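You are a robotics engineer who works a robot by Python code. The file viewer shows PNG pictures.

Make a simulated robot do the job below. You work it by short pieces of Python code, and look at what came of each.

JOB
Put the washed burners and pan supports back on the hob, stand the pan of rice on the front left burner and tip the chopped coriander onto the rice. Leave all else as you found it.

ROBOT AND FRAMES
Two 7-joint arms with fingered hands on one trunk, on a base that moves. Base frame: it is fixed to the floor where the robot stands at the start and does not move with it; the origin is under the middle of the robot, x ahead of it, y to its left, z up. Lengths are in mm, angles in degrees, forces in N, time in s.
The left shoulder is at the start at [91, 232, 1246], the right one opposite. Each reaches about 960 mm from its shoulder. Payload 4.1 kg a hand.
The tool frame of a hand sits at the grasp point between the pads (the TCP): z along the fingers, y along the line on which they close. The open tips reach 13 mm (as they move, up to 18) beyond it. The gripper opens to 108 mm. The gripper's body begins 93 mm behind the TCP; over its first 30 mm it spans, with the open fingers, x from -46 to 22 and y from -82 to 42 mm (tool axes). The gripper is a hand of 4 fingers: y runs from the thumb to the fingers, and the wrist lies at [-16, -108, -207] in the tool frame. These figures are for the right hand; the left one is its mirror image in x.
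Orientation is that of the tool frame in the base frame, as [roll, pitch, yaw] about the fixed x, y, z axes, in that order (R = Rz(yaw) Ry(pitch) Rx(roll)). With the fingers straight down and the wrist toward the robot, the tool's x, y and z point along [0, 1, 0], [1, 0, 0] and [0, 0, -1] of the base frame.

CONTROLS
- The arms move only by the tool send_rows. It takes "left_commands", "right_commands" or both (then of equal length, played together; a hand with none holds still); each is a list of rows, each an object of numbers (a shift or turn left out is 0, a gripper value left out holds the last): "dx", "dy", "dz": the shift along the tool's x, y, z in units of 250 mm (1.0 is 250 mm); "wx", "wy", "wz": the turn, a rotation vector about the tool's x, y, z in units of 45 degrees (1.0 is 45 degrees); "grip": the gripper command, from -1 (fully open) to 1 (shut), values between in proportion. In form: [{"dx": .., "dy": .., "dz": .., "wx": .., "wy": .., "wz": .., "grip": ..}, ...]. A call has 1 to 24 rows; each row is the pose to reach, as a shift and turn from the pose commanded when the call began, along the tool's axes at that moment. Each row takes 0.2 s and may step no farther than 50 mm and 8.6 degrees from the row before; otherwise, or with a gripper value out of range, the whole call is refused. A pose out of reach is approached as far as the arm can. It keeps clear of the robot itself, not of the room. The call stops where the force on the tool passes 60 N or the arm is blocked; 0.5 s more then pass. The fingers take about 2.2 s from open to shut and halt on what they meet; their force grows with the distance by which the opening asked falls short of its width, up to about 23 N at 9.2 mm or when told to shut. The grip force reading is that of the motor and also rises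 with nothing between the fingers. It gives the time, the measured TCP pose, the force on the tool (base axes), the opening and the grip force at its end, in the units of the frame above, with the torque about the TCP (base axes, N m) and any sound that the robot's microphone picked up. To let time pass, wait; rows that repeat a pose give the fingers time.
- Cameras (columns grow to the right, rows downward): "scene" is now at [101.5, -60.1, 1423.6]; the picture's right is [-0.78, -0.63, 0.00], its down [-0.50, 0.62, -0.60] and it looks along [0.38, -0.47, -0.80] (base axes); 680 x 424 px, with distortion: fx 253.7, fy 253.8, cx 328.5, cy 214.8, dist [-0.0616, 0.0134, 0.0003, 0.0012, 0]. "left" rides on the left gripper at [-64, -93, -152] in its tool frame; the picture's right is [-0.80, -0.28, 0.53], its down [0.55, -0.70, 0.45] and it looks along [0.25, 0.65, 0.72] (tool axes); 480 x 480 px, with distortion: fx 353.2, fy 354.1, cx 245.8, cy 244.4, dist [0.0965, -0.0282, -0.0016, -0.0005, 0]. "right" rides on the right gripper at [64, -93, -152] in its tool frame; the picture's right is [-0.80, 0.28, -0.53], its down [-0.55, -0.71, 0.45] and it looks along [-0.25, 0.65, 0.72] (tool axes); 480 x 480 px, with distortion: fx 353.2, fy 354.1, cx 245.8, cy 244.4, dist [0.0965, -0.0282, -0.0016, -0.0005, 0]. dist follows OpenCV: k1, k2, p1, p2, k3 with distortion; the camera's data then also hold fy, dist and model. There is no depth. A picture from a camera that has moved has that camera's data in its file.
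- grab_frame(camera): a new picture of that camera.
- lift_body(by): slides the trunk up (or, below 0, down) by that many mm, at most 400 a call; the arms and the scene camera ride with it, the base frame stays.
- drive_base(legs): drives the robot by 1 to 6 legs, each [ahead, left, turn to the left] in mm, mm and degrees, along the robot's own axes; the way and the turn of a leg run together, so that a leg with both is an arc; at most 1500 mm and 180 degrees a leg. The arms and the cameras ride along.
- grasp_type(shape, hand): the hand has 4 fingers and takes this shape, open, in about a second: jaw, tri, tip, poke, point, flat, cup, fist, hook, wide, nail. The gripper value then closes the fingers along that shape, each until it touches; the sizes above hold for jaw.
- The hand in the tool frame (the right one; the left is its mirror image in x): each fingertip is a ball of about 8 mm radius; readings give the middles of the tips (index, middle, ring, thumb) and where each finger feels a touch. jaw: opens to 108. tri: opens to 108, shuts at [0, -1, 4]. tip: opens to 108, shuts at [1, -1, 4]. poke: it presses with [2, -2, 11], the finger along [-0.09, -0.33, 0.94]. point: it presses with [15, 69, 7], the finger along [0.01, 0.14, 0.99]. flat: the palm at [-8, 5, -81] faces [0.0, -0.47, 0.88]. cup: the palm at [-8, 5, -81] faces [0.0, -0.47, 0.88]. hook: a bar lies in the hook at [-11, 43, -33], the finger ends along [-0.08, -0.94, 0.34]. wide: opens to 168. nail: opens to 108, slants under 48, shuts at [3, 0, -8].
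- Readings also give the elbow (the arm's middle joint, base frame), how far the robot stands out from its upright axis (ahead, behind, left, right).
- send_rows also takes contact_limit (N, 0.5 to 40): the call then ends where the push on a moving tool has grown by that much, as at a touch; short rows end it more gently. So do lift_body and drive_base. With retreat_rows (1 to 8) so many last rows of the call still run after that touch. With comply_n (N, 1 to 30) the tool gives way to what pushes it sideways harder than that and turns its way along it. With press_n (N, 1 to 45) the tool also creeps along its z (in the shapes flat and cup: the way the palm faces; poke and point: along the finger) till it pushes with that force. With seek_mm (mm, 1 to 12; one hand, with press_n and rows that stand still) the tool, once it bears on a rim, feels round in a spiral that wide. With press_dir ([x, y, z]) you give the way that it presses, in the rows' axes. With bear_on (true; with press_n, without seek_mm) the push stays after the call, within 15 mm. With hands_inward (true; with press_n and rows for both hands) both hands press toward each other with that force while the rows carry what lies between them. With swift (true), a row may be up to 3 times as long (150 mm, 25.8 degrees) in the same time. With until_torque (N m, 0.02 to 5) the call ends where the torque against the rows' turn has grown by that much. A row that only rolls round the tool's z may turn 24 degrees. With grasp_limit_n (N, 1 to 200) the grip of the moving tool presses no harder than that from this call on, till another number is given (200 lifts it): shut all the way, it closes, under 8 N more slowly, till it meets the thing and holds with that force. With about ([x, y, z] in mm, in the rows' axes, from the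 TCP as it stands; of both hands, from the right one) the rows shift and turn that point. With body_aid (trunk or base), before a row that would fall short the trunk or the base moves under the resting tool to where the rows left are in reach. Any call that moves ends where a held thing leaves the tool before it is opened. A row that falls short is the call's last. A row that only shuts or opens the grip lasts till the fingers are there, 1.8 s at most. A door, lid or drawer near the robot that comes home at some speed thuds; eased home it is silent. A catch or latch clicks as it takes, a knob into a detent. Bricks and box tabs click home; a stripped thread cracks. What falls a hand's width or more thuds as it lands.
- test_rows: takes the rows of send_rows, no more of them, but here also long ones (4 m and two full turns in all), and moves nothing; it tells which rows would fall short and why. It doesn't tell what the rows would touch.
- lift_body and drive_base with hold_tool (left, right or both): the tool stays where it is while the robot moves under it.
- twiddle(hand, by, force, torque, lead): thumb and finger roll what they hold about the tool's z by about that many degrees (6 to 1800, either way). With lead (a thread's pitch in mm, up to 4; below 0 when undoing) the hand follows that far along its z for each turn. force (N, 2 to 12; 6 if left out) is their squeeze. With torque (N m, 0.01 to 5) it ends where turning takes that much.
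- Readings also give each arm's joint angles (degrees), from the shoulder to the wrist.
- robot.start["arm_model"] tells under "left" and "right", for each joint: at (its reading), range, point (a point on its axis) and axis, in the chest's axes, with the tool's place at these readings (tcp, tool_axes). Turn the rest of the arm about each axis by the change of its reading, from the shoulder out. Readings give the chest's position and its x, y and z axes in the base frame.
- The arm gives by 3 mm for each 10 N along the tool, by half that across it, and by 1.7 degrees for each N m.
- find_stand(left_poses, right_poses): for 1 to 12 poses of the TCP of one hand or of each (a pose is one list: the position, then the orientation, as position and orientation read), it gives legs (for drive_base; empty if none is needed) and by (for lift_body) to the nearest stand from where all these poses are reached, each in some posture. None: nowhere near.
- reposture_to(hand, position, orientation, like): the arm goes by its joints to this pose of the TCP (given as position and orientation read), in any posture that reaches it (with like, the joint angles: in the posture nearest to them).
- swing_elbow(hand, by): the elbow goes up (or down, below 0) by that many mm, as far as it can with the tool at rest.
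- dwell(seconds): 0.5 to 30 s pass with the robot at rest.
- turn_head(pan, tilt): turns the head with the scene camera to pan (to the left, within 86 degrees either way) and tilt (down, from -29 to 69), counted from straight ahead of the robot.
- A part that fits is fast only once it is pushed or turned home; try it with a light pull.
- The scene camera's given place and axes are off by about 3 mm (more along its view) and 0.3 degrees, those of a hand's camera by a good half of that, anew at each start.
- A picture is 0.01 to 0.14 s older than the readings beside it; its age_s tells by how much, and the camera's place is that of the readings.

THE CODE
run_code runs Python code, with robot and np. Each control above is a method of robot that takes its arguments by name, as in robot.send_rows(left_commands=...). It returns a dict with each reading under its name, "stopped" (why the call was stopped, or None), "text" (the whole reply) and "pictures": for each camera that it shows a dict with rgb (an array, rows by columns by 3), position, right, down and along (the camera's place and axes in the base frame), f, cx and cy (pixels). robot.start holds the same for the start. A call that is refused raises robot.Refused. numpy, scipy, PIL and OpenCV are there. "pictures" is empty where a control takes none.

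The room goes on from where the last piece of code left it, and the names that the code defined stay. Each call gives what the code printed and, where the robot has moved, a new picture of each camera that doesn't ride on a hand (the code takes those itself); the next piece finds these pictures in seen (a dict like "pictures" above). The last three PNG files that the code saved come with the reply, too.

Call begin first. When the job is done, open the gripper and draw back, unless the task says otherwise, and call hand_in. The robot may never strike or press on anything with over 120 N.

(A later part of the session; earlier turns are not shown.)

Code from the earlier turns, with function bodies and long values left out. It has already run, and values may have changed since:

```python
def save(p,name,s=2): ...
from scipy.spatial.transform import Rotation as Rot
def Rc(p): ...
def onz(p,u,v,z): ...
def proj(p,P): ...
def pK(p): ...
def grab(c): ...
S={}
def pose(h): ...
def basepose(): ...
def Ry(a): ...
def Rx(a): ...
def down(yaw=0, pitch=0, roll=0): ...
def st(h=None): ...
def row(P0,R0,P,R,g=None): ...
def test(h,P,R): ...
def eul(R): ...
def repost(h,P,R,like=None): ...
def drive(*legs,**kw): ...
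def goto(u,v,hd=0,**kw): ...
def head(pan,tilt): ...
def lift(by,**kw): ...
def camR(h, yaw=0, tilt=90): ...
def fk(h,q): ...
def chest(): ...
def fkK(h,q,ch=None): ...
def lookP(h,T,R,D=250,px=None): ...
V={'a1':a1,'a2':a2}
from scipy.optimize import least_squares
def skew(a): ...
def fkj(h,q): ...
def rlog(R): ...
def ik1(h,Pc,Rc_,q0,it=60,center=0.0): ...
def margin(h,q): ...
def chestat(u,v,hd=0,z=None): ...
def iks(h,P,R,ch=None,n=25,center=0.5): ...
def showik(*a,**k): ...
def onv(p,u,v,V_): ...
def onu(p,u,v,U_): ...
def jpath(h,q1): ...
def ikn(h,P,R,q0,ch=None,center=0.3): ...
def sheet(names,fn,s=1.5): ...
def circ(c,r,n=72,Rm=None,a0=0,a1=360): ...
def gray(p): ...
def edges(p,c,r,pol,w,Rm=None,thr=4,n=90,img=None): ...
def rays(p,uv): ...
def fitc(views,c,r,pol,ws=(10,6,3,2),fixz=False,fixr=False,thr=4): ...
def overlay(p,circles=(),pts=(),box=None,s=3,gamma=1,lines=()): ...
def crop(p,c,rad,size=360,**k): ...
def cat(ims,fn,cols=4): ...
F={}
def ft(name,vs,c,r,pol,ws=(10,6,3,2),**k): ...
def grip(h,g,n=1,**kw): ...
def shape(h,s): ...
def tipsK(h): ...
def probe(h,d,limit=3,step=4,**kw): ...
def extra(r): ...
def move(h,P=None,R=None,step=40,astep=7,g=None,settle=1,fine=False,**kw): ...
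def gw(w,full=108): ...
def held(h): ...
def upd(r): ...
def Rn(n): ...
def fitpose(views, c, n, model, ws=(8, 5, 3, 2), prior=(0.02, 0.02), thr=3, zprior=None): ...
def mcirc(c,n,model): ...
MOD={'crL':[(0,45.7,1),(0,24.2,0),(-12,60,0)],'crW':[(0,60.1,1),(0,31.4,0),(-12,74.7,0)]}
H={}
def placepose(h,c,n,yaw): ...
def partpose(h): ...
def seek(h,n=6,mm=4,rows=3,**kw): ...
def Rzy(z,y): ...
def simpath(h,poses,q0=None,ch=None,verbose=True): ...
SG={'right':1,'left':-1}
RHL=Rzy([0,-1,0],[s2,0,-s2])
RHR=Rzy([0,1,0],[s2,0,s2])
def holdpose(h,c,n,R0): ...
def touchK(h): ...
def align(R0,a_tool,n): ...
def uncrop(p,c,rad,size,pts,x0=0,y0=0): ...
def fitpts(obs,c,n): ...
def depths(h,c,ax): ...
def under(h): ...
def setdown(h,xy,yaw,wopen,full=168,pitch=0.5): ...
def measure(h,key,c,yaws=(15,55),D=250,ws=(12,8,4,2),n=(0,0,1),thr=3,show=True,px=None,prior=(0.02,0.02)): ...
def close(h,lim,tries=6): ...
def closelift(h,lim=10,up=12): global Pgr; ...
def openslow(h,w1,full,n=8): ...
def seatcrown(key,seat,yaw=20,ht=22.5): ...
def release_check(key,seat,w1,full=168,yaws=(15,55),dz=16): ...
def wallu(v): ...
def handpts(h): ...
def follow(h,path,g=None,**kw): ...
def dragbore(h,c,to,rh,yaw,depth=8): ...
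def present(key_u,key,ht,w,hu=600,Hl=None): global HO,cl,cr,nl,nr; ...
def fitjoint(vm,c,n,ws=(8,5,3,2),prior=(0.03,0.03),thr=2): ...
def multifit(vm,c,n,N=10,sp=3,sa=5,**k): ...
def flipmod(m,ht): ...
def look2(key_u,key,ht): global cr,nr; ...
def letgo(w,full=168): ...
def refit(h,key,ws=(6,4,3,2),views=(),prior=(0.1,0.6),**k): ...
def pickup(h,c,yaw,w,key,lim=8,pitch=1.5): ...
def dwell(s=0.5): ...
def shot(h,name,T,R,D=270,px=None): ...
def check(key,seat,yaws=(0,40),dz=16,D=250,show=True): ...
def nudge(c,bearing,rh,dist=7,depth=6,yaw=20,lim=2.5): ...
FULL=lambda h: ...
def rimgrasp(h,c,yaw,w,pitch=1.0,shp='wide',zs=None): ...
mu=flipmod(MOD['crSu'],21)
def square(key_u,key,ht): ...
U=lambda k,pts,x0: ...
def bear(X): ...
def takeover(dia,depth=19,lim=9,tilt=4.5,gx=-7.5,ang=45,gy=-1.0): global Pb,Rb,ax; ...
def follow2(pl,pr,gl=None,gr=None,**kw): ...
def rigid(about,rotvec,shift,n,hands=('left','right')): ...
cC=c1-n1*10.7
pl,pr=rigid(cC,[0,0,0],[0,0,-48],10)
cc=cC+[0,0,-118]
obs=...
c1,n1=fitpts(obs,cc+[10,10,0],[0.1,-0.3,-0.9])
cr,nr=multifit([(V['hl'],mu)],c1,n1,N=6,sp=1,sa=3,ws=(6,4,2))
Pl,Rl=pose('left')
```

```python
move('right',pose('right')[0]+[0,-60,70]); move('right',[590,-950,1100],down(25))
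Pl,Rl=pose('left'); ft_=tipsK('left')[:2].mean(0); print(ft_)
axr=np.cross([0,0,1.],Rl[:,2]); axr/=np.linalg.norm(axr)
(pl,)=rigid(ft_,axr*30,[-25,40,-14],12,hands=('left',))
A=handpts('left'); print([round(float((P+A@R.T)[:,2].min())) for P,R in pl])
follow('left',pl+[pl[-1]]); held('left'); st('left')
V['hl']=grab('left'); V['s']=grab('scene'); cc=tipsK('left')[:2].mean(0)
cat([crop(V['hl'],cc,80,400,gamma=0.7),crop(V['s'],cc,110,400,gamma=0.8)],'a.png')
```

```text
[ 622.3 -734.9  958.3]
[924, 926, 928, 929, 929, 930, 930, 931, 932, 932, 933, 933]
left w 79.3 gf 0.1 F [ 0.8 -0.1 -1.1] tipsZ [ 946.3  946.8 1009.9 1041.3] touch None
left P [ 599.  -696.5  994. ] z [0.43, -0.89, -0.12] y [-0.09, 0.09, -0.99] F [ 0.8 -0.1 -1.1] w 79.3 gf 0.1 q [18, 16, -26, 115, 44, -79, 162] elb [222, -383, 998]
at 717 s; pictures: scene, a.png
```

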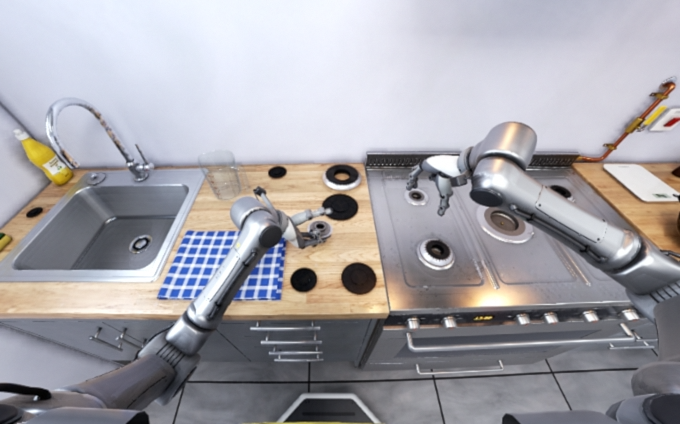

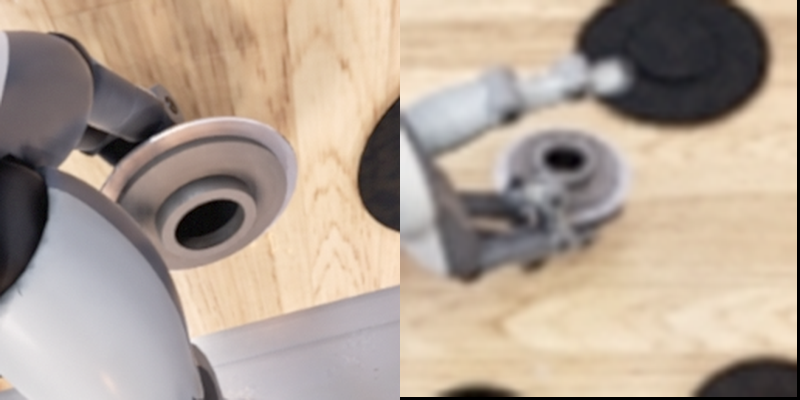

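```python
Pl,Rl=pose('left'); ft_=tipsK('left')[:2].mean(0)
axr=np.cross([0,0,1.],Rl[:,2]); axr/=np.linalg.norm(axr)
(pl,)=rigid(ft_,axr*22,[0,0,-22],12,hands=('left',))
A=handpts('left'); print([round(float((P+A@R.T)[:,2].min())) for P,R in pl])
t=robot.test_rows(left_commands=[row(Pl,Rl,P,R) for P,R in pl])['text']; print(t[:300])
if t.startswith('every'):
    follow('left',pl+[pl[-1]],contact_limit=4); held('left'); st('left')
V['hl']=grab('left'); V['s']=grab('scene'); cc=tipsK('left')[:2].mean(0)
cat([crop(V['hl'],cc,80,400,gamma=0.7),crop(V['s'],cc,110,400,gamma=0.8)],'a.png')
```

```text
[935, 934, 933, 931, 929, 926, 924, 922, 920, 918, 917, 916]
every row is in reach
left fingertips at the last pose, as now bent (base frame): [[804.0, -444.0, 923.0], [791.0, -457.0, 923.0], [760.0, -449.0, 1003.0], [828.0, -483.0, 1008.0]]
left w 79.1 gf 0.0 F [-0.2 -0.2 -1.4] tipsZ [ 921.3  922.1 1001.5 1006.4] touch None
left P [ 608.9 -711.   965.5] z [0.38, -0.79, -0.48] y [-0.24, 0.42, -0.87] F [-0.2 -0.2 -1.4] w 79.1 gf 0.0 q [29, 12, -32, 108, 37, -98, 170] elb [288, -416, 1019]
at 720 s; pictures: scene, a.png
```

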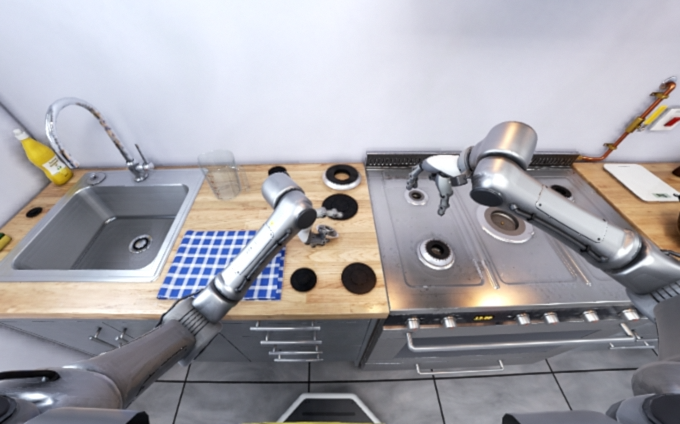

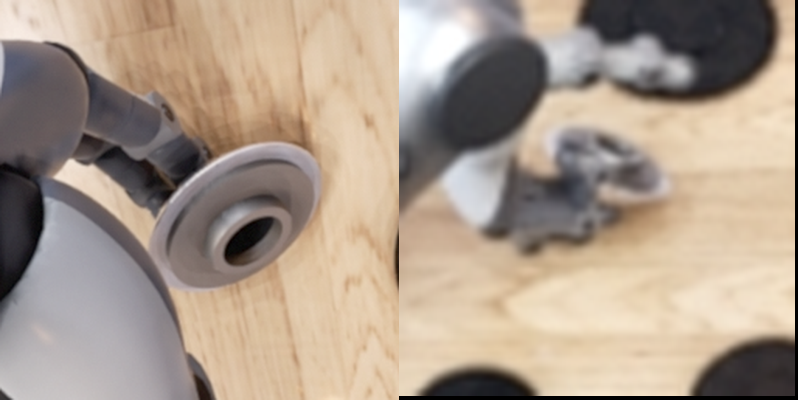

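```python
move('left',pose('left')[0]+[-28,28,0],step=3)
move('left',pose('left')[0]+[0,20,70],step=15)
move('left',[600,-560,1080],down(-25),astep=6); st('left')
V['s']=grab('scene'); crop(V['s'],[620,-700,920],170,500,gamma=0.8).save('a.png')
```

```text
left P [ 600.5 -561.9 1078.7] z [0.0, -0.01, -1.0] y [0.91, -0.42, 0.01] F [-0.9 -0.4 -0.8] w 79.1 gf 0.1 q [48, 53, -53, 127, 43, -75, 53] elb [342, -208, 1216]
at 731 s; pictures: scene, a.png
```

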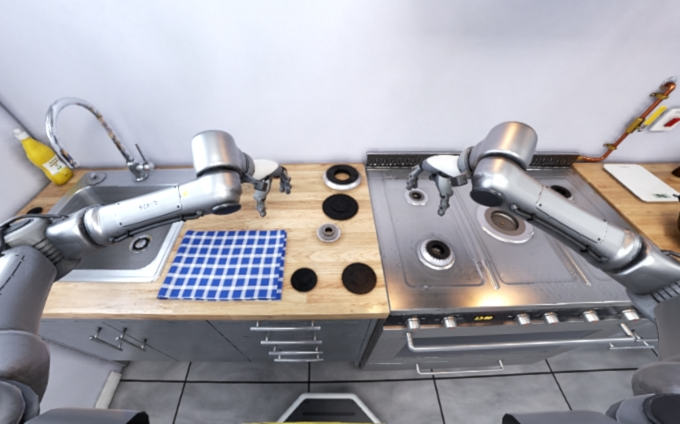

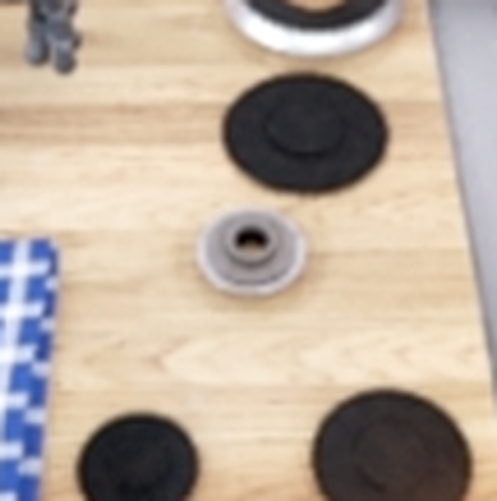

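```python
cS=onz(V['s'],*uncrop(V['s'],[620,-700,920],170,500,[(252,238)])[0],931); print(cS)
CAL=[]
shape('right','jaw'); shape('left','jaw')
move('left',[600,-400,1130],down(-25))
for h in ['right','left']:
    s=SG[h]
    for (yaw,pit,rol,D,px) in [(0,0,0,250,(130,240)),(-15,20,0,240,(170,110)),(20,-18,0,270,(60,330)),(45,0,15,240,(150,330)),(75,15,0,260,(60,200)),(85,-15,0,240,(200,120)),(40,28,-10,250,(110,260)),(30,0,-20,330,(280,70))]:
        R=down(s*yaw,pit,s*rol); px2=px if h=='right' else (492-px[0],px[1])
        P=lookP(h,cS,R,D,px2); low=(P+handpts(h)@R.T)[:,2].min()
        if low<950: P=lookP(h,cS,R,D+(950-low)*1.5,px2)
        t=test(h,P,R)
        if not t.startswith('every'): print(h,yaw,'skip'); continue
        move(h,P,R); dwell(0.7); p=grab(h); p['tool']=pose(h); p['h']=h; CAL.append(p)
    move(h,[600,-700-s*290,1120],down(s*25))
print(len(CAL))
cat([overlay(p,circles=[(*cS,12.4),(*(cS-[0,0,10.3]),37.1)],s=0.5) for p in CAL],'a.png',8)
```

```text
[ 626.5 -699.4  931. ]
16
at 782 s; pictures: scene, a.png
```

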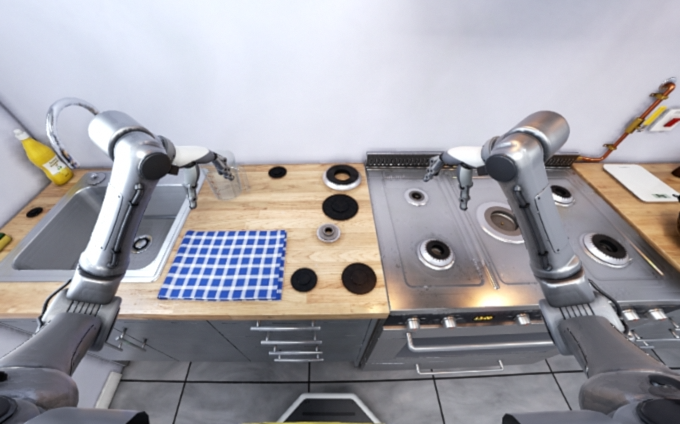

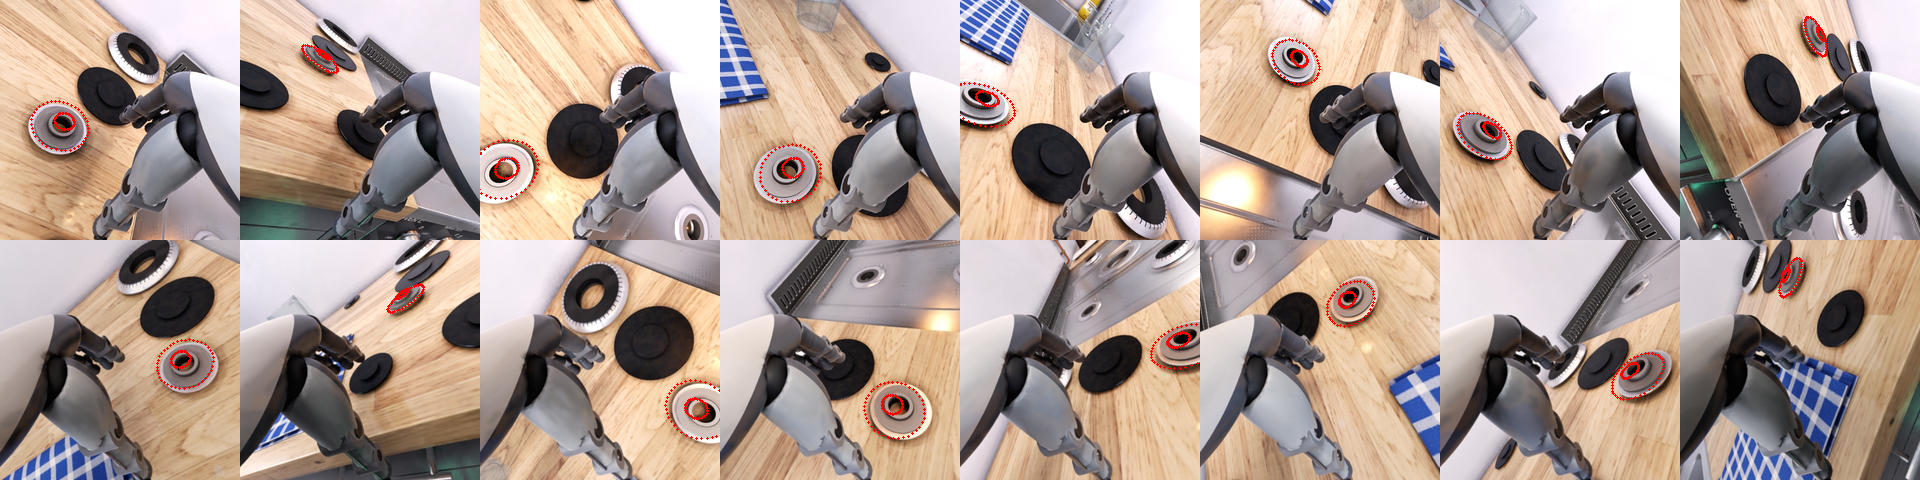

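```python
CORR={'right':np.zeros(6),'left':np.zeros(6)}
def corr(p,x):
    q=dict(p); R=Rc(p); R2=R@Rot.from_rotvec(x[3:],degrees=True).as_matrix()
    q['position']=p['position']+R@x[:3]; q['right'],q['down'],q['along']=R2.T; return q
x,e,n_=fitc([CAL[i] for i in(0,2,3,5)],cS+[-3,1,0],12.4,1,(10,6,3,2)); print(x,e,n_)
tg=[list(x),[x[0],x[1],x[2]-10.3,37.1],list(F['capW'][0]),[*F['crW'][0]],[*F['capL'][0]],[*F['capM2'][0]]]; pol=[1,0,1,1,1,1]
y=np.r_[np.zeros(12),np.array(tg).ravel()]
for w in(6,4,2.5,2):
    E=[]
    for k,p in enumerate(CAL):
        gray(p); hi=0 if p['h']=='right' else 6; q=corr(p,y[hi:hi+6])
        for j in range(len(tg)):
            t=y[12+4*j:16+4*j]
            d=t[:3]-q['position']
            if d@q['along']<100 or np.linalg.norm(d)>480 or -d[2]/np.linalg.norm(d)<0.45: continue
            uv=proj(q,t[:3])[0]
            if not(-20<uv[0]<500 and -20<uv[1]<500): continue
            e=edges(q,t[:3],t[3],pol[j],w,thr=4 if pol[j] else 2,n=60)
            if len(e)>20: E.append((k,hi,j,rays(p,e)@Rc(p)))
    def res(y):
        o=[]
        for k,hi,j,d in E:
            p=CAL[k]; R=Rc(p); R2=R@Rot.from_rotvec(y[hi+3:hi+6],degrees=True).as_matrix(); oo=p['position']+R@y[hi:hi+3]; D=d@R2.T; t=y[12+4*j:16+4*j]
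            o.append(np.linalg.norm((oo+D*((t[2]-oo[2])/D[:,2])[:,None])[:,:2]-t[:2],axis=1)-t[3])
        return np.r_[np.concatenate(o),y[:12]*np.array([1,1,1,8,8,8]*2)*0.3]
    y=least_squares(res,y,loss='soft_l1' if w>3 else 'cauchy',f_scale=0.6).x
    print(w,len(E),np.round(y[:12],2).tolist(),np.median(np.abs(res(y))).round(2))
print(y[12:].reshape(-1,4))
y0=y.copy(); y0[:12]=0; print('uncorrected',np.median(np.abs(res(y0))))
```

```text
[ 619.4 -699.4  933.2   12.4] 0.12 295
6 46 [3.54, 0.43, -0.31, -0.09, -0.48, 0.17, -2.62, -2.06, 1.18, -0.32, 0.39, -0.1] 0.46
4 45 [3.34, 0.68, -0.37, -0.06, -0.45, 0.13, -2.35, -1.61, 1.47, -0.25, 0.36, -0.12] 0.45
2.5 45 [3.49, 0.55, -0.36, -0.07, -0.45, 0.13, -2.43, -1.57, 1.53, -0.25, 0.38, -0.15] 0.4
2 45 [3.83, 0.56, -0.37, -0.08, -0.52, 0.18, -2.38, -1.83, 1.43, -0.29, 0.37, -0.14] 0.4
[[ 619.7 -701.1  933.6   12.3]
 [ 619.8 -701.   922.9   36.8]
 [ 738.4 -740.5  914.    63.6]
 [ 891.  -750.9  930.9   60.4]
 [ 468.6 -785.2  914.7   49.2]
 [ 460.9 -633.2  916.5   37.4]]
uncorrected 0.9964673952882457
at 782 s; pictures: none, as the robot has not moved
```

```python
def res2(y):
    r=res(y); r[-12:]=0; return np.r_[np.sign(r[:-12])*np.sqrt(np.log1p((r[:-12]/0.8)**2))*0.8,y[:12]*np.array([2.3,2.3,1.5,18,18,18]*2)]
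y2=least_squares(res2,y).x; print(np.round(y2[:12],2).tolist(),np.median(np.abs(res(y2)))); print(y2[12:].reshape(-1,4))
CORR['right']=y2[:6]; CORR['left']=y2[6:12]
ims=[]
for h in['right','left']:
    p=grab(h); T=tipsK(h)
    for q in (p,corr(p,CORR[h])):
        cs=[(*t,8.0,Rn(t-q['position'])) for t in T]
        ims.append(crop(q,T[:2].mean(0),32,320,circles=cs,gamma=0.7))
cat(ims,'a.png')
```

```text
[1.2, 0.74, -0.64, -0.04, -0.02, 0.03, -0.64, -0.54, 1.19, -0.04, 0.04, -0.06] 0.40575444474171096
[[ 619.6 -701.   933.    12.3]
 [ 619.7 -700.9  922.4   36.8]
 [ 738.5 -740.6  914.    63.8]
 [ 890.7 -751.2  932.    60.7]
 [ 468.5 -785.2  914.1   49.5]
 [ 460.7 -632.9  916.1   37.6]]
at 782 s; pictures: a.png
```

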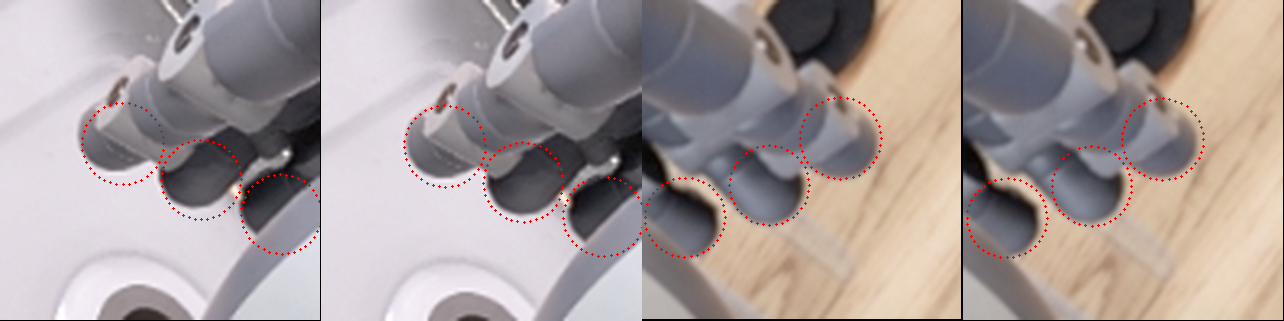

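```python
def grab(c):
    p=pK(robot.grab_frame(camera=c)['pictures'][c]); return corr(p,CORR[c]) if c in CORR else p
MOD['crSu']=[(0,12.3,1),(0,16.5,0),(-7.6,31.6,0),(-10.5,36.9,0)]
MOD['crS']=[(0,22.5,1),(0,12.3,0),(-12.4,36.9,0)]
cS=np.array([619.7,-701,933.])
rimgrasp('left',cS,-25,43,pitch=0,shp='tri',zs=925.5)
T=tipsK('left')-cS; print(T)
r=closelift('left',10)
```

```text
STOPPED: stopped in row 10 (left hand): the force on the tool changed by as much as was asked; the commanded pose now l
left w 42.7 gf 0.1 F [-0.7  0.5 -0.6] tipsZ [ 936.2  936.4 1000.   937.2] touch None
radii [31.  32.  27.  28.3]
[[ 22.4 -21.5   3.2]
 [ 31.6  -5.    3.4]
 [  5.2  26.5  67. ]
 [-25.3  12.7   4.2]]
left w 25.4 gf 4.5 F [1.1 0.7 3.3] tipsZ [ 935.4  935.5 1005.4  936.4] touch [None, [5.3, 13.3, 10.4], None, [-0.6, -17.3, 6.6]]
   STOPPED: stopped in row 4 (left hand): the held thing left the tool; the commanded pose is now the measured one
left w 16.5 gf 6.5 F [-0.2 -1.  -0.3] tipsZ [ 942.8  944.1 1015.6  945.5] touch None
[None, None, None, None]
at 797 s; pictures: scene
```

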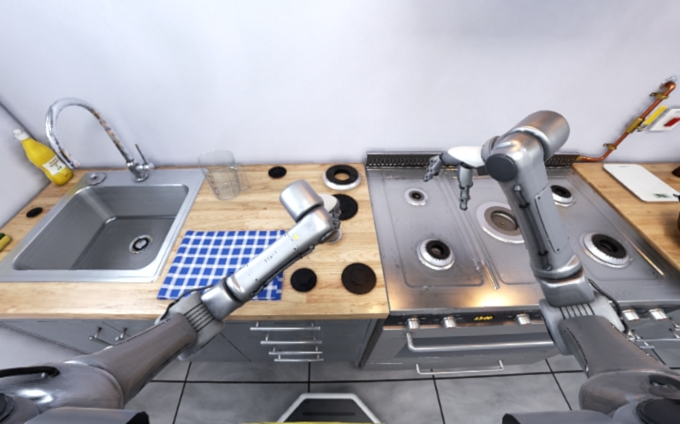

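```python
grip('left',0,1); move('left',pose('left')[0]+[0,0,40]); shape('left','nail'); grip('left',gw(44),3)
def locate(h,key,c,yaws,D=240,thr=2,fixz=True,show=True):
    vs=[shot(h,'t%d'%i,c,down(y),D) for i,y in enumerate(yaws)]
    c,n=fitpose(vs,c,[0,0,1],MOD[key],ws=(12,8,4,2),thr=thr,prior=(0.01,20),zprior=20 if fixz else 0.01)
    if show: cat([crop(v,c,MOD[key][-1][1]*1.6,300,circles=mcirc(c,n,MOD[key]),gamma=0.7) for v in vs],'a.png')
    return c
cS=locate('left','crSu',cS,[-25])
def nailgrasp(h,c,zs,yaw,w,lim=5,pn=3):
    if S[h+'_shape']!='nail': shape(h,'nail')
    grip(h,gw(w),3); tp=np.array(S[h+'_fingertips']); print(tp[[0,3]]); gc=tp[[0,3]].mean(0); gc[2]=0
    Rg=down(yaw); Pg=np.array([c[0],c[1],zs])-Rg@gc
    move(h,Pg+[0,0,40],Rg); move(h,Pg+[0,0,16],Rg,fine=True,step=8)
    probe(h,[0,0,-22],2,2); held(h); print('tcp above surface',pose(h)[0][2]-zs)
    r=upd(robot.send_rows(**{h+'_commands':[dict(dx=0)]*5},press_n=pn)); extra(r); print('tcp above surface',pose(h)[0][2]-zs); held(h)
    for i in range(4):
        r=upd(robot.send_rows(**{h+'_commands':[dict(grip=1)]*4},press_n=pn,grasp_limit_n=lim)); extra(r)
        if S[h+'_grip_force']>0.75*lim: break
    held(h); print('tcp above surface',pose(h)[0][2]-zs,np.array(S[h+'_fingertips'])[[0,3]])
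nailgrasp('left',cS,926.5,-25,44)
Pgr=pose('left'); r=move('left',Pgr[0]+[0,0,24],step=8); held('left')
V['g']=grab('left'); crop(V['g'],pose('left')[0],60,500,gamma=0.8).save('b.png')
```

```text
fit [ 615.1 -705.2  933. ] n [-0.0, 0.0, 1.0] med 0.17 in 353 / 355
[[ -1.2  29.9  -7.6]
 [  1.4 -29.9  -8.8]]
   STOPPED: stopped in row 10 (left hand): the force on the tool changed by as much as was asked; the commanded pose now l
left w 44.1 gf 0.0 F [0.7 0.1 0.7] tipsZ [935.5 977.8 986.9 936.5] touch [[-3.9, 28.0, 1.4], None, None, None]
tcp above surface 1.2999999999999545
tcp above surface 1.0
left w 44.6 gf 0.0 F [ 1.  -0.1  2.9] tipsZ [936.5 977.5 986.6 936.1] touch [[-4.3, 27.9, 0.4], None, None, None]
left w 28.9 gf 4.6 F [-1.2  0.2  2.5] tipsZ [934.9 978.4 987.9 936. ] touch [[-3.5, 14.6, -3.4], None, None, [-2.4, -19.2, -4.2]]
tcp above surface 0.6000000000000227 [[ -2.1  19.   -7.7]
 [ -0.2 -23.8  -9. ]]
   STOPPED: stopped in row 4 (left hand): the held thing left the tool; the commanded pose is now the measured one
left w 13.7 gf 0.1 F [0.3 0.4 0.3] tipsZ [ 948.7  993.1 1002.3  949.5] touch None
at 814 s; pictures: scene, a.png, b.png
```

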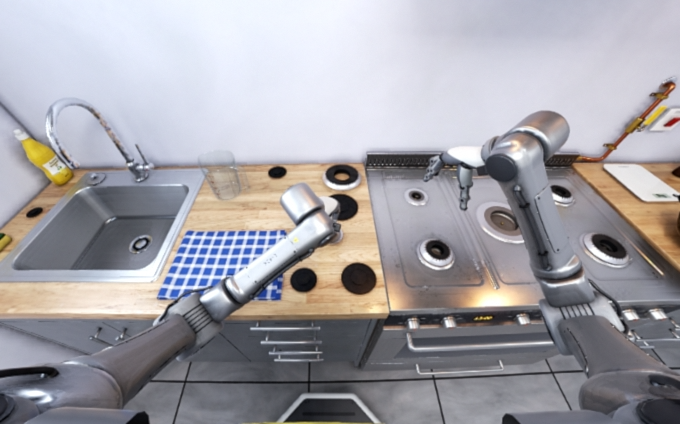

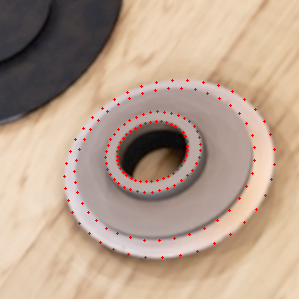

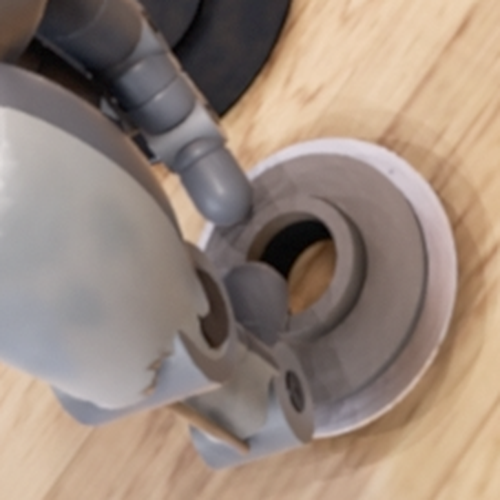

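```python
grip('left',0,1); move('left',pose('left')[0]+[0,0,40]); shape('left','jaw')
cS=locate('left','crSu',cS,[-25],show=False)
rimgrasp('left',cS,-25,88,pitch=0.3,shp='jaw')
move('left',pose('left')[0]+[0,0,1.8],settle=1); dwell(); held('left')
r=closelift('left',7)
if not r['stopped']:
    P,R=Pgr; H['left']=(R.T@(cS-P),R.T@np.array([0,0,1.]))
    move('left',P+[0,0,35],R,step=10); dwell(1); held('left'); print(under('left'))
    c,n=refit('left','crSu',thr=1.5,prior=(0.1,0.1))
    crop(V['g'],c,60,450,circles=mcirc(c,n,MOD['crSu']),gamma=0.8).save('a.png')
```

```text
fit [ 610.7 -709.3  933. ] n [-0.0, 0.0, 1.0] med 0.18 in 343 / 348
   STOPPED: stopped in row 10 (left hand): the force on the tool changed by as much as was asked; the commanded pose now l
left w 89.3 gf 0.1 F [-0.4  0.1  1.6] tipsZ [919.8 919.4 922.  919.7] touch [None, [14.0, 52.2, 13.3], None, None]
radii [56.  53.7 58.  49. ]
left w 89.5 gf 0.1 F [ 0.9 -0.2 -0.6] tipsZ [921.1 920.5 923.2 921.3] touch None
left w 66.3 gf 7.2 F [-0.6  0.1  0. ] tipsZ [920.8 919.4 922.9 921. ] touch [[-7.5, 33.0, 3.2], [10.8, 35.4, 1.6], [25.0, 29.9, 0.5], [4.8, -36.4, 2.0]]
left w 65.3 gf 7.1 F [ 0.1 -0.5  0. ] tipsZ [933.6 932.2 935.5 933.6] touch [[-6.8, 31.8, 3.0], [10.7, 34.8, 2.0], [24.8, 30.9, 0.6], [5.1, -37.6, 2.2]]
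[1.6, 2.6, -0.6, 1.0]
left w 65.3 gf 6.0 F [ 0.2  0.5 -0.6] tipsZ [955.9 954.5 957.8 955.9] touch [[-7.3, 31.5, 3.1], [9.9, 35.1, 1.9], [25.2, 30.6, 1.1], [5.1, -36.6, 2.1]]
[1.5, 2.7, -1.1, 1.1]
   fit [ 613.9 -708.9  963.9] n [-0.036, 0.006, 0.999] med 0.25 in 190 / 210
at 831 s; pictures: scene, a.png
```

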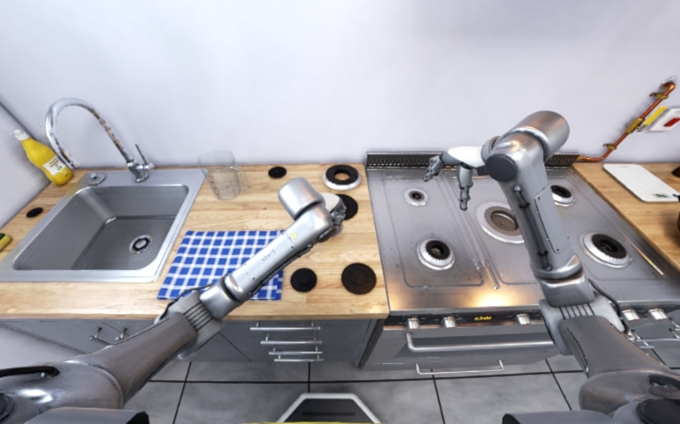

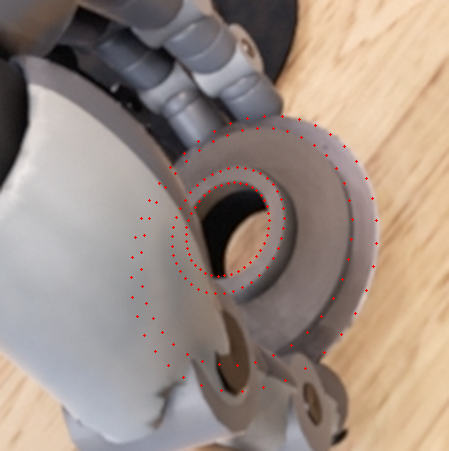

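```python
TILT=35; QT=Rx(-TILT); AX=QT@np.array([0,1,0.]); print(AX)
HO=np.array([600,-680,1060.])
RL_=QT@RHL; RR_=QT@RHR
P,R=holdpose('left',HO,AX,RL_); print('lowest',(P+handpts('left')@R.T)[:,2].min())
simpath('left',[([620,-620,1060],pose('left')[1]),(P,R)])
simpath('right',[(HO-AX*200,RR_),(HO-AX*20,RR_)])
move('left',[620,-640,1070],step=25)
t=test('left',P,R); print(t[:200]); t2=test('right',HO-AX*160,RR_); print(t2[:200])
```

```text
[ 0.   0.8 -0.6]
lowest 948.9577162716266
   left min margin 27 bad 0 [38, 28, -36, 117, 34, -88, 37] elb [339, -324, 1094]
   left min margin 29 bad 0 [11, 10, -10, 100, 99, -46, 73] elb [174, -400, 976]
   right min margin 19 bad 0 [21, 30, 2, 117, 89, -62, 3] elb [244, -1121, 1047]
   right min margin 27 bad 0 [19, 18, -17, 112, 71, -49, -1] elb [233, -1036, 1005]
every row is in reach
left fingertips at the last pose, as now bent (base frame): [[835.0, -438.0, 1053.0], [828.0, -451.0, 1042.0], [815.0, -459.0, 1033.0], [762.0, -433.0, 1091.0]]
every row is in reach
right fingertips at the last pose, as now bent (base frame): [[862.0, -517.0, 1187.0], [879.0, -517.0, 1179.0], [894.0, -523.0, 1172.0], [812.0, -596.0, 1111.0]]
at 832 s; pictures: scene
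```

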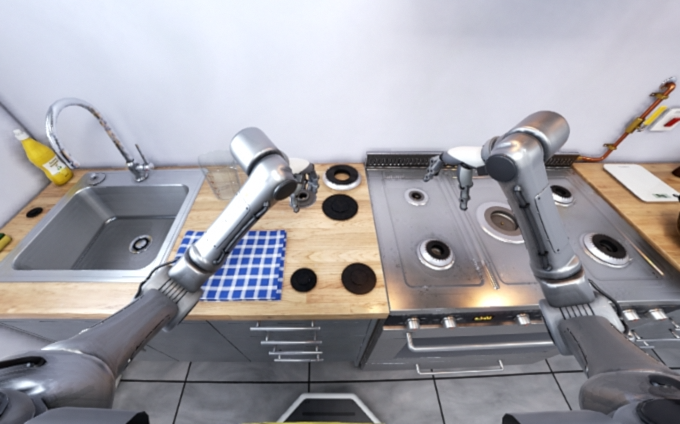

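```python
HO=np.array([600,-680,1090.])
P,R=holdpose('left',HO,AX,RL_)
move('left',[620,-640,1100],step=25)
move('left',P,R,astep=6,fine=True); held('left'); print(under('left')); st('left')
grip('right',gw(90),2)
move('right',HO-AX*170,RR_); move('right',HO-AX*85+RR_@[8,0,0],RR_,fine=True); dwell()
look2('crSu','crS',23)
```

```text
left w 64.5 gf 6.7 F [-0.3  0.  -0.7] tipsZ [1086.1 1074.4 1064.7 1122.7] touch [[-7.2, 33.0, -0.7], [10.1, 36.7, -0.8], [24.8, 31.5, -0.3], [5.3, -35.9, 1.5]]
[5.1, 4.5, 0.3, 1.7]
left P [ 603.4 -680.1 1099.3] z [0.04, -0.77, 0.64] y [0.71, -0.43, -0.56] F [-0.3  0.  -0.7] w 64.5 gf 6.7 q [11, 12, -12, 106, 96, -44, 80] elb [175, -389, 979]
   > heard : thud
   STOPPED: stopped in row 1 (left hand): the held thing left the tool; the commanded pose is now the measured one
   > heard : thud
   mfit [ 599.1 -694.9 1107.6] [-0.279, -0.891, 0.358] 147 226
   mfit [ 599.7 -691.  1106.1] [-0.087, -0.852, 0.516] 145 228
Traceback (most recent call last):
  File "code94", line 8, in <module>
    look2('crSu','crS',23)
    ~~~~~^^^^^^^^^^^^^^^^^
  File "code63", line 32, in look2
    T=np.array([t for t in touchK('left') if t is not None])-cr; print('left touch depth',T@-nr,'radius',np.linalg.norm(T-np.outer(T@nr,nr),axis=1))
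      ~~~~~~~~~~~~~~~~~~~~~~~~~~~~~~~~~~~~~~~~~~~~~~~~~~~~~~^~~
ValueError: operands could not be broadcast together with shapes (0,) (3,)
at 847 s; pictures: scene
```

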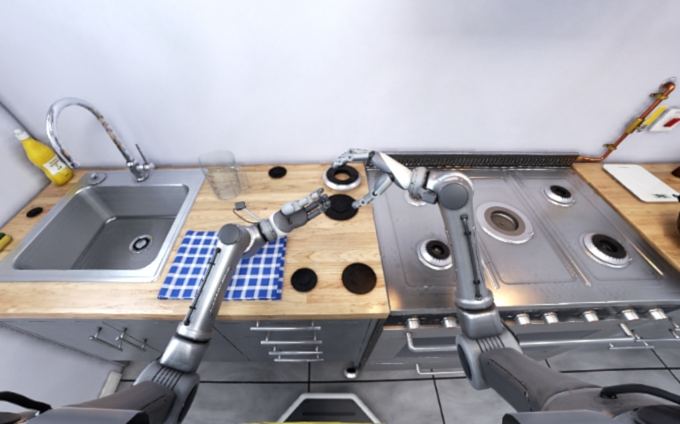

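```python
move('right',[590,-950,1120],down(25)); grip('left',-0.6,1); move('left',[600,-480,1120],down(-25))
V['s']=grab('scene'); X=onz(V['s'],351,374,12); print(X, basepose())
cat([crop(V['s'],X,250,500,gamma=0.7),crop(V['s'],[600,-690,915],260,500,circles=[F[k][0] for k in['capL','capM2','capW']])],'a.png')
```

```text
[ 380.4 -818.9   12. ] [  -2.4 -700.     0. ]
at 857 s; pictures: scene, a.png
```

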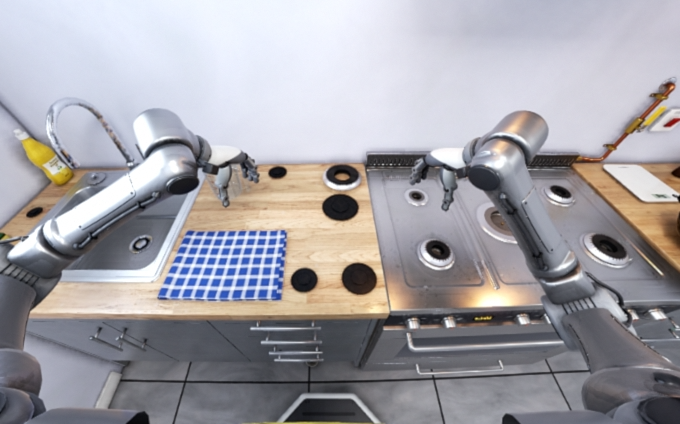

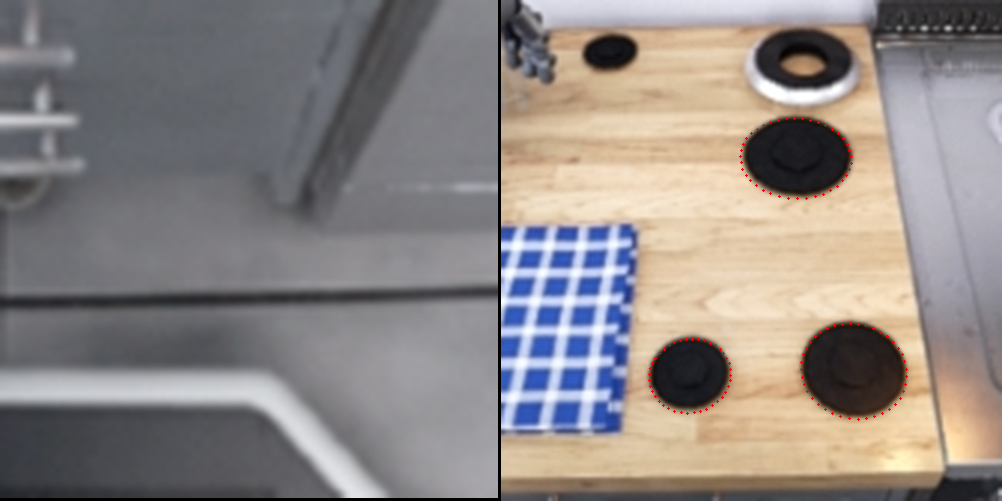

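```python
print(onz(V['s'],*uncrop(V['s'],X,250,500,[(15,185)])[0],12))
goto(-330,-620,0)
V['s']=head(0,62); save(V['s'],'a.png'); st()
```

```text
[ 435.  -610.2   12. ]
left P [ 272.7 -400.2 1118.8] z [0.0, -0.0, -1.0] y [0.91, -0.42, 0.0] F [ 0.6 -0.5 -0.3] w 89.0 gf 0.0 q [39, 56, -33, 128, 52, -81, 38] elb [-32, -103, 1198]
right P [ 262.7 -870.1 1122.5] z [0.0, 0.0, -1.0] y [0.91, 0.42, 0.0] F [-1.  -0.1 -0.2] w 91.6 gf 0.0 q [30, 40, -13, 129, 47, -98, 24] elb [-43, -1082, 1102]
base [-326.3 -626.     0. ] chest z 1341.4 out [681.0, 289.0, 600.0, 542.0] t 861.0
at 861 s; pictures: scene, a.png
```

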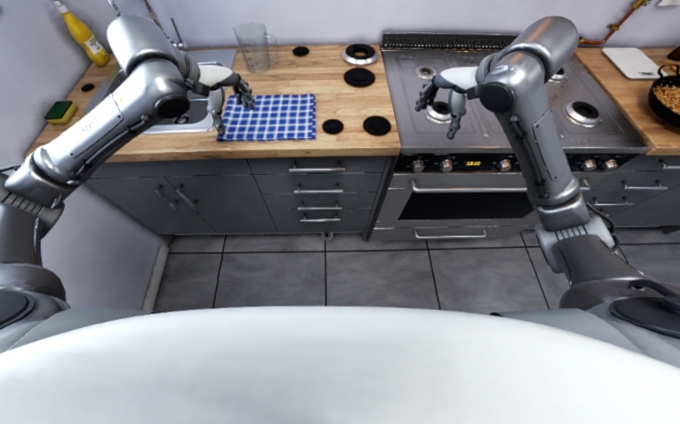

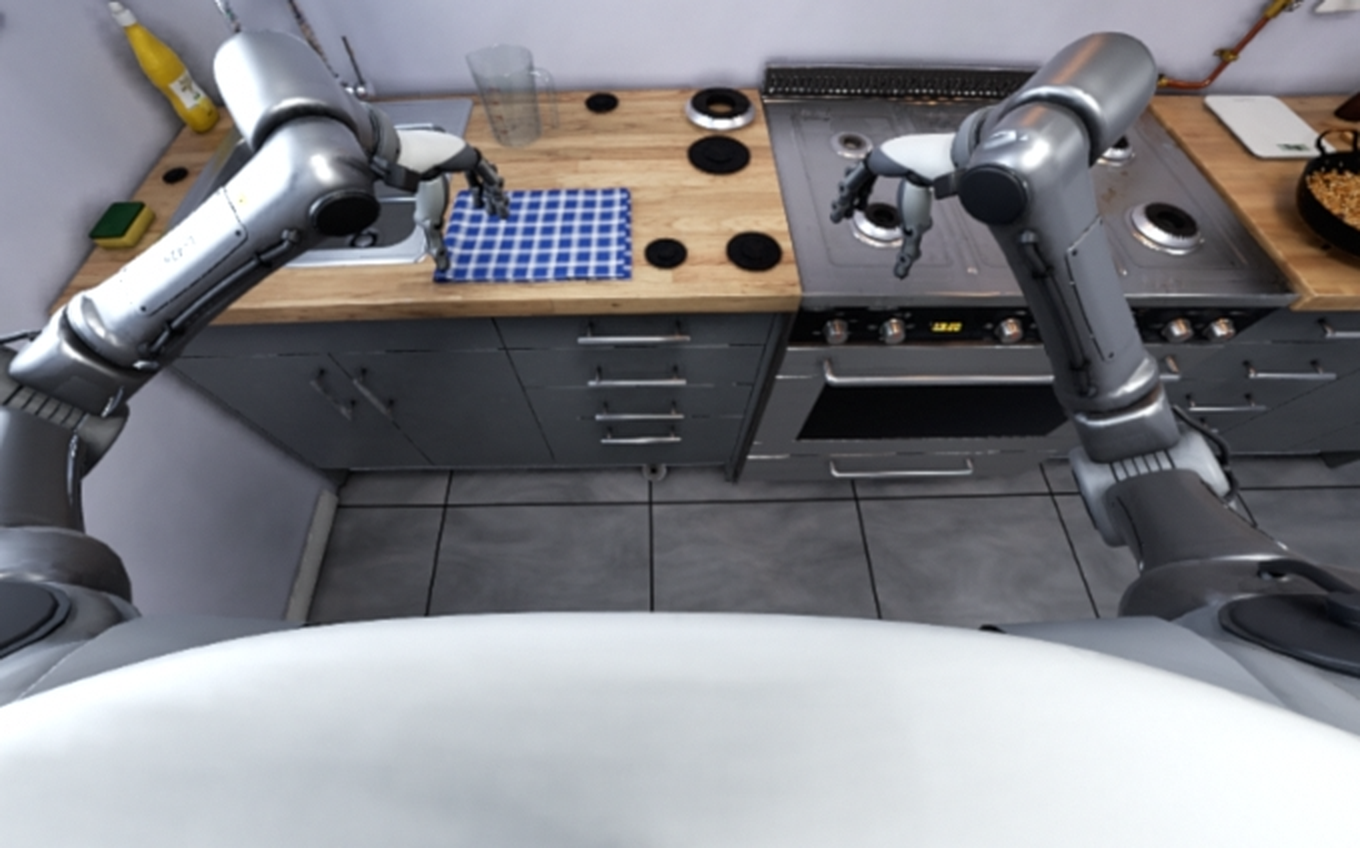

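```python
X=onz(V['s'],654/2,470/2,15); print(X)
goto(-430,-450,0); st()
print([ (h,(pose(h)[0]+handpts(h)@pose(h)[1].T)[:,0].max().round()) for h in('left','right')])
lift(-350); print(S['stands out']); lift(-300); st()
V['s']=head(-8,38); save(V['s'],'a.png'); crop(V['s'],X,150,500,gamma=0.6).save('b.png')
```

```text
[ 449.7 -610.4   15. ]
left P [ 169.9 -224.3 1118.1] z [0.0, -0.0, -1.0] y [0.91, -0.42, 0.0] F [ 0.2 -0.2  0.4] w 89.0 gf 0.0 q [39, 56, -33, 128, 52, -81, 38] elb [-136, 76, 1199]
right P [ 159.8 -692.7 1120. ] z [0.0, 0.0, -1.0] y [0.91, 0.42, 0.0] F [-0.3 -0.5 -0.7] w 91.6 gf 0.0 q [30, 40, -13, 128, 47, -98, 24] elb [-147, -903, 1105]
base [-429.  -449.8    0.1] chest z 1342.0 out [682.0, 289.0, 600.0, 542.0] t 863.3
[('left', np.float64(246.0)), ('right', np.float64(238.0))]
[680.0, 289.0, 600.0, 542.0]
left P [ 170.  -224.8  468.5] z [0.0, -0.0, -1.0] y [0.91, -0.42, 0.0] F [ 0.3  1.1 -0.5] w 89.0 gf 0.1 q [39, 56, -33, 128, 52, -81, 38] elb [-134, 73, 548]
right P [ 158.6 -693.3  471.8] z [0.0, 0.0, -1.0] y [0.91, 0.42, 0.0] F [ 0.7 -0.2  0.3] w 91.6 gf 0.0 q [30, 40, -13, 128, 47, -98, 23] elb [-146, -905, 457]
base [-429.  -450.     0.1] chest z 694.3 out [681.0, 289.0, 599.0, 542.0] t 872.2
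at 874 s; pictures: scene, a.png, b.png
```

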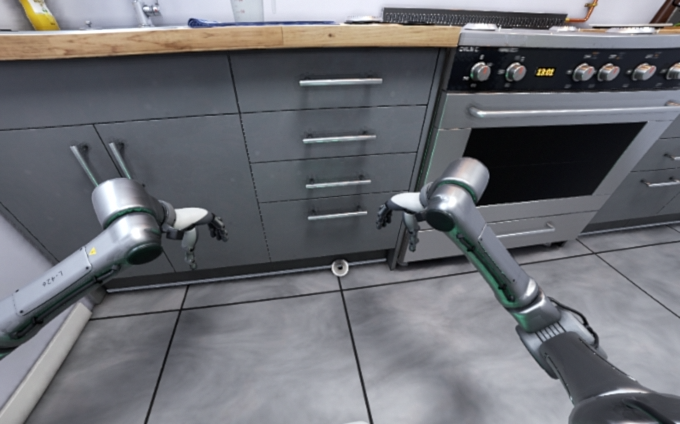

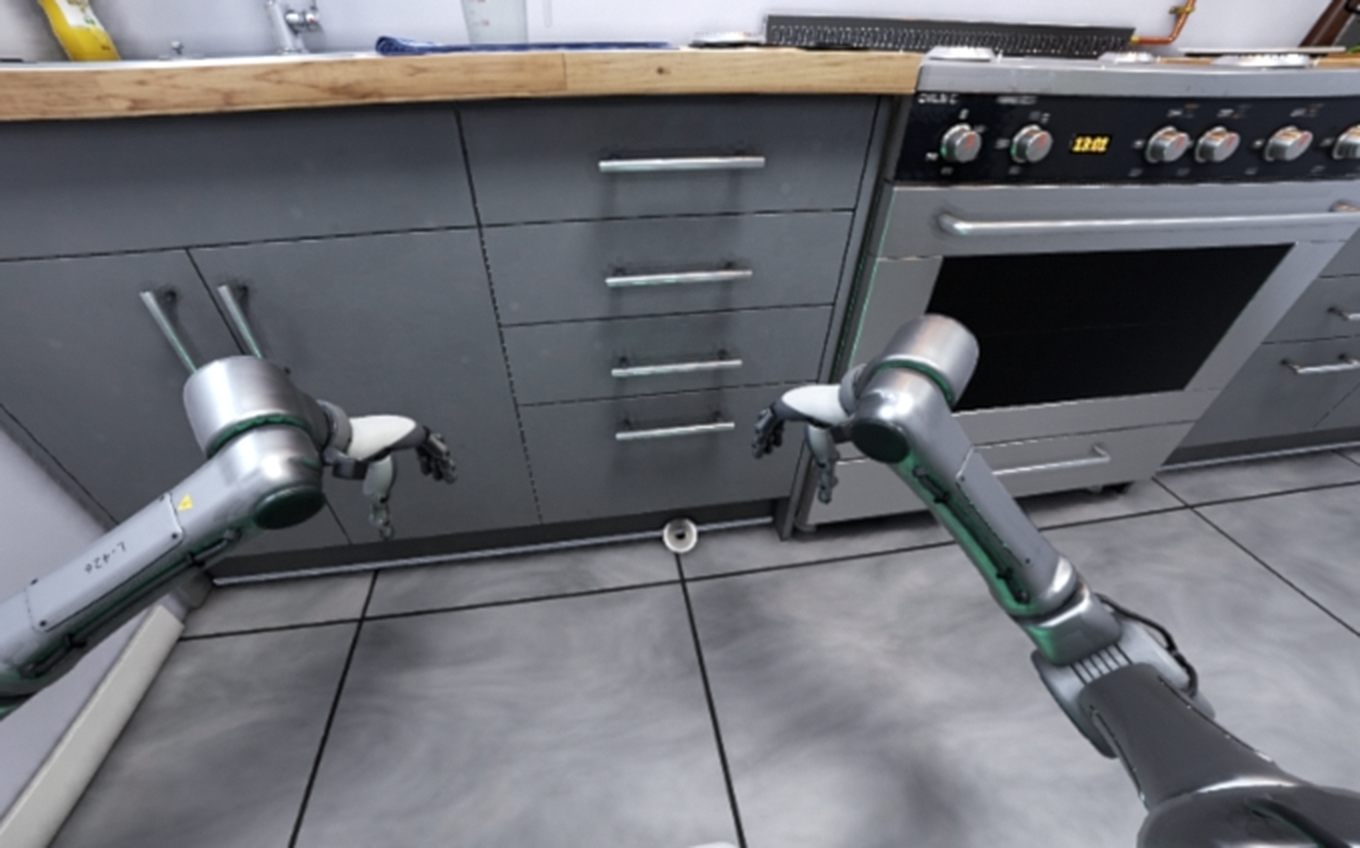

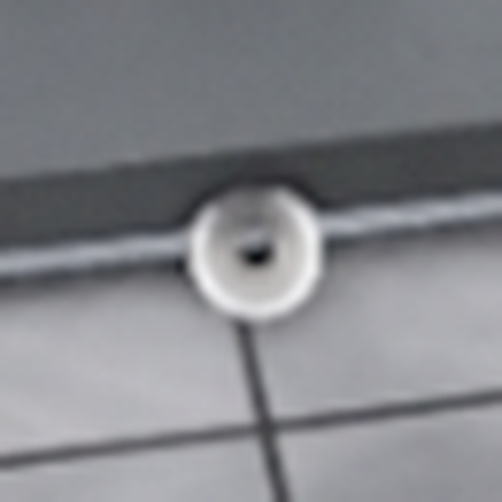

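```python
sfl=V['s']
move('left',pose('left')[0]+[-40,0,60])
lift(-140)
move('right',[150,-700,200],down(15,25)); 
goto(-370,-450,0); st()
X=np.array([440,-610,25.])
for nm,R,D in [('f1',down(-5,15),330),('f2',down(45,20),330)]:
    P=lookP('right',X,R,D,(140,200)); A=P+handpts('right')@R.T; print(P,'max u',A[:,0].max(),'min z',A[:,2].min(),test('right',P,R)[:120])
    if A[:,0].max()>370: P=P-[A[:,0].max()-370,0,0]
    move('right',P,R); dwell(); V[nm]=grab('right')
sheet(['f1','f2'],'a.png',1.5); st('right')
```

```text
left P [ 187.9 -222.9  389. ] z [0.0, -0.0, -1.0] y [0.91, -0.42, 0.0] F [-1.   0.2  0. ] w 89.0 gf 0.0 q [42, 60, -28, 136, 60, -87, 43] elb [-77, 92, 441]
right P [ 208.3 -701.   200.3] z [0.4, 0.11, -0.91] y [0.88, 0.24, 0.42] F [-0.1  0.   0.6] w 91.6 gf 0.1 q [0, 27, -15, 126, 13, -56, 16] elb [-265, -851, 207]
base [-372.4 -443.2    0. ] chest z 550.5 out [645.0, 289.0, 615.0, 481.0] t 879.6
[ 297.5 -680.2   98. ] max u 358.8641187349801 min z 74.15358696793702 every row is in reach
right fingertips at the last pose, as now bent (base frame): [[559.0, -518.0, 106.0], [564.0, -535
[ 398.1 -768.4   85.9] max u 464.7438915448213 min z 57.92969519465962 every row is in reach
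right fingertips at the last pose, as now bent (base frame): [[650.0, -539.0, 101.0], [667.0, -546
right P [ 303.  -770.1   85.4] z [0.24, 0.25, -0.94] y [0.67, 0.66, 0.35] F [ 0.5 -0.2  0.1] w 91.6 gf 0.0 q [28, 56, -44, 86, 98, -25, -43] elb [-121, -977, 370]
at 884 s; pictures: scene, a.png
```

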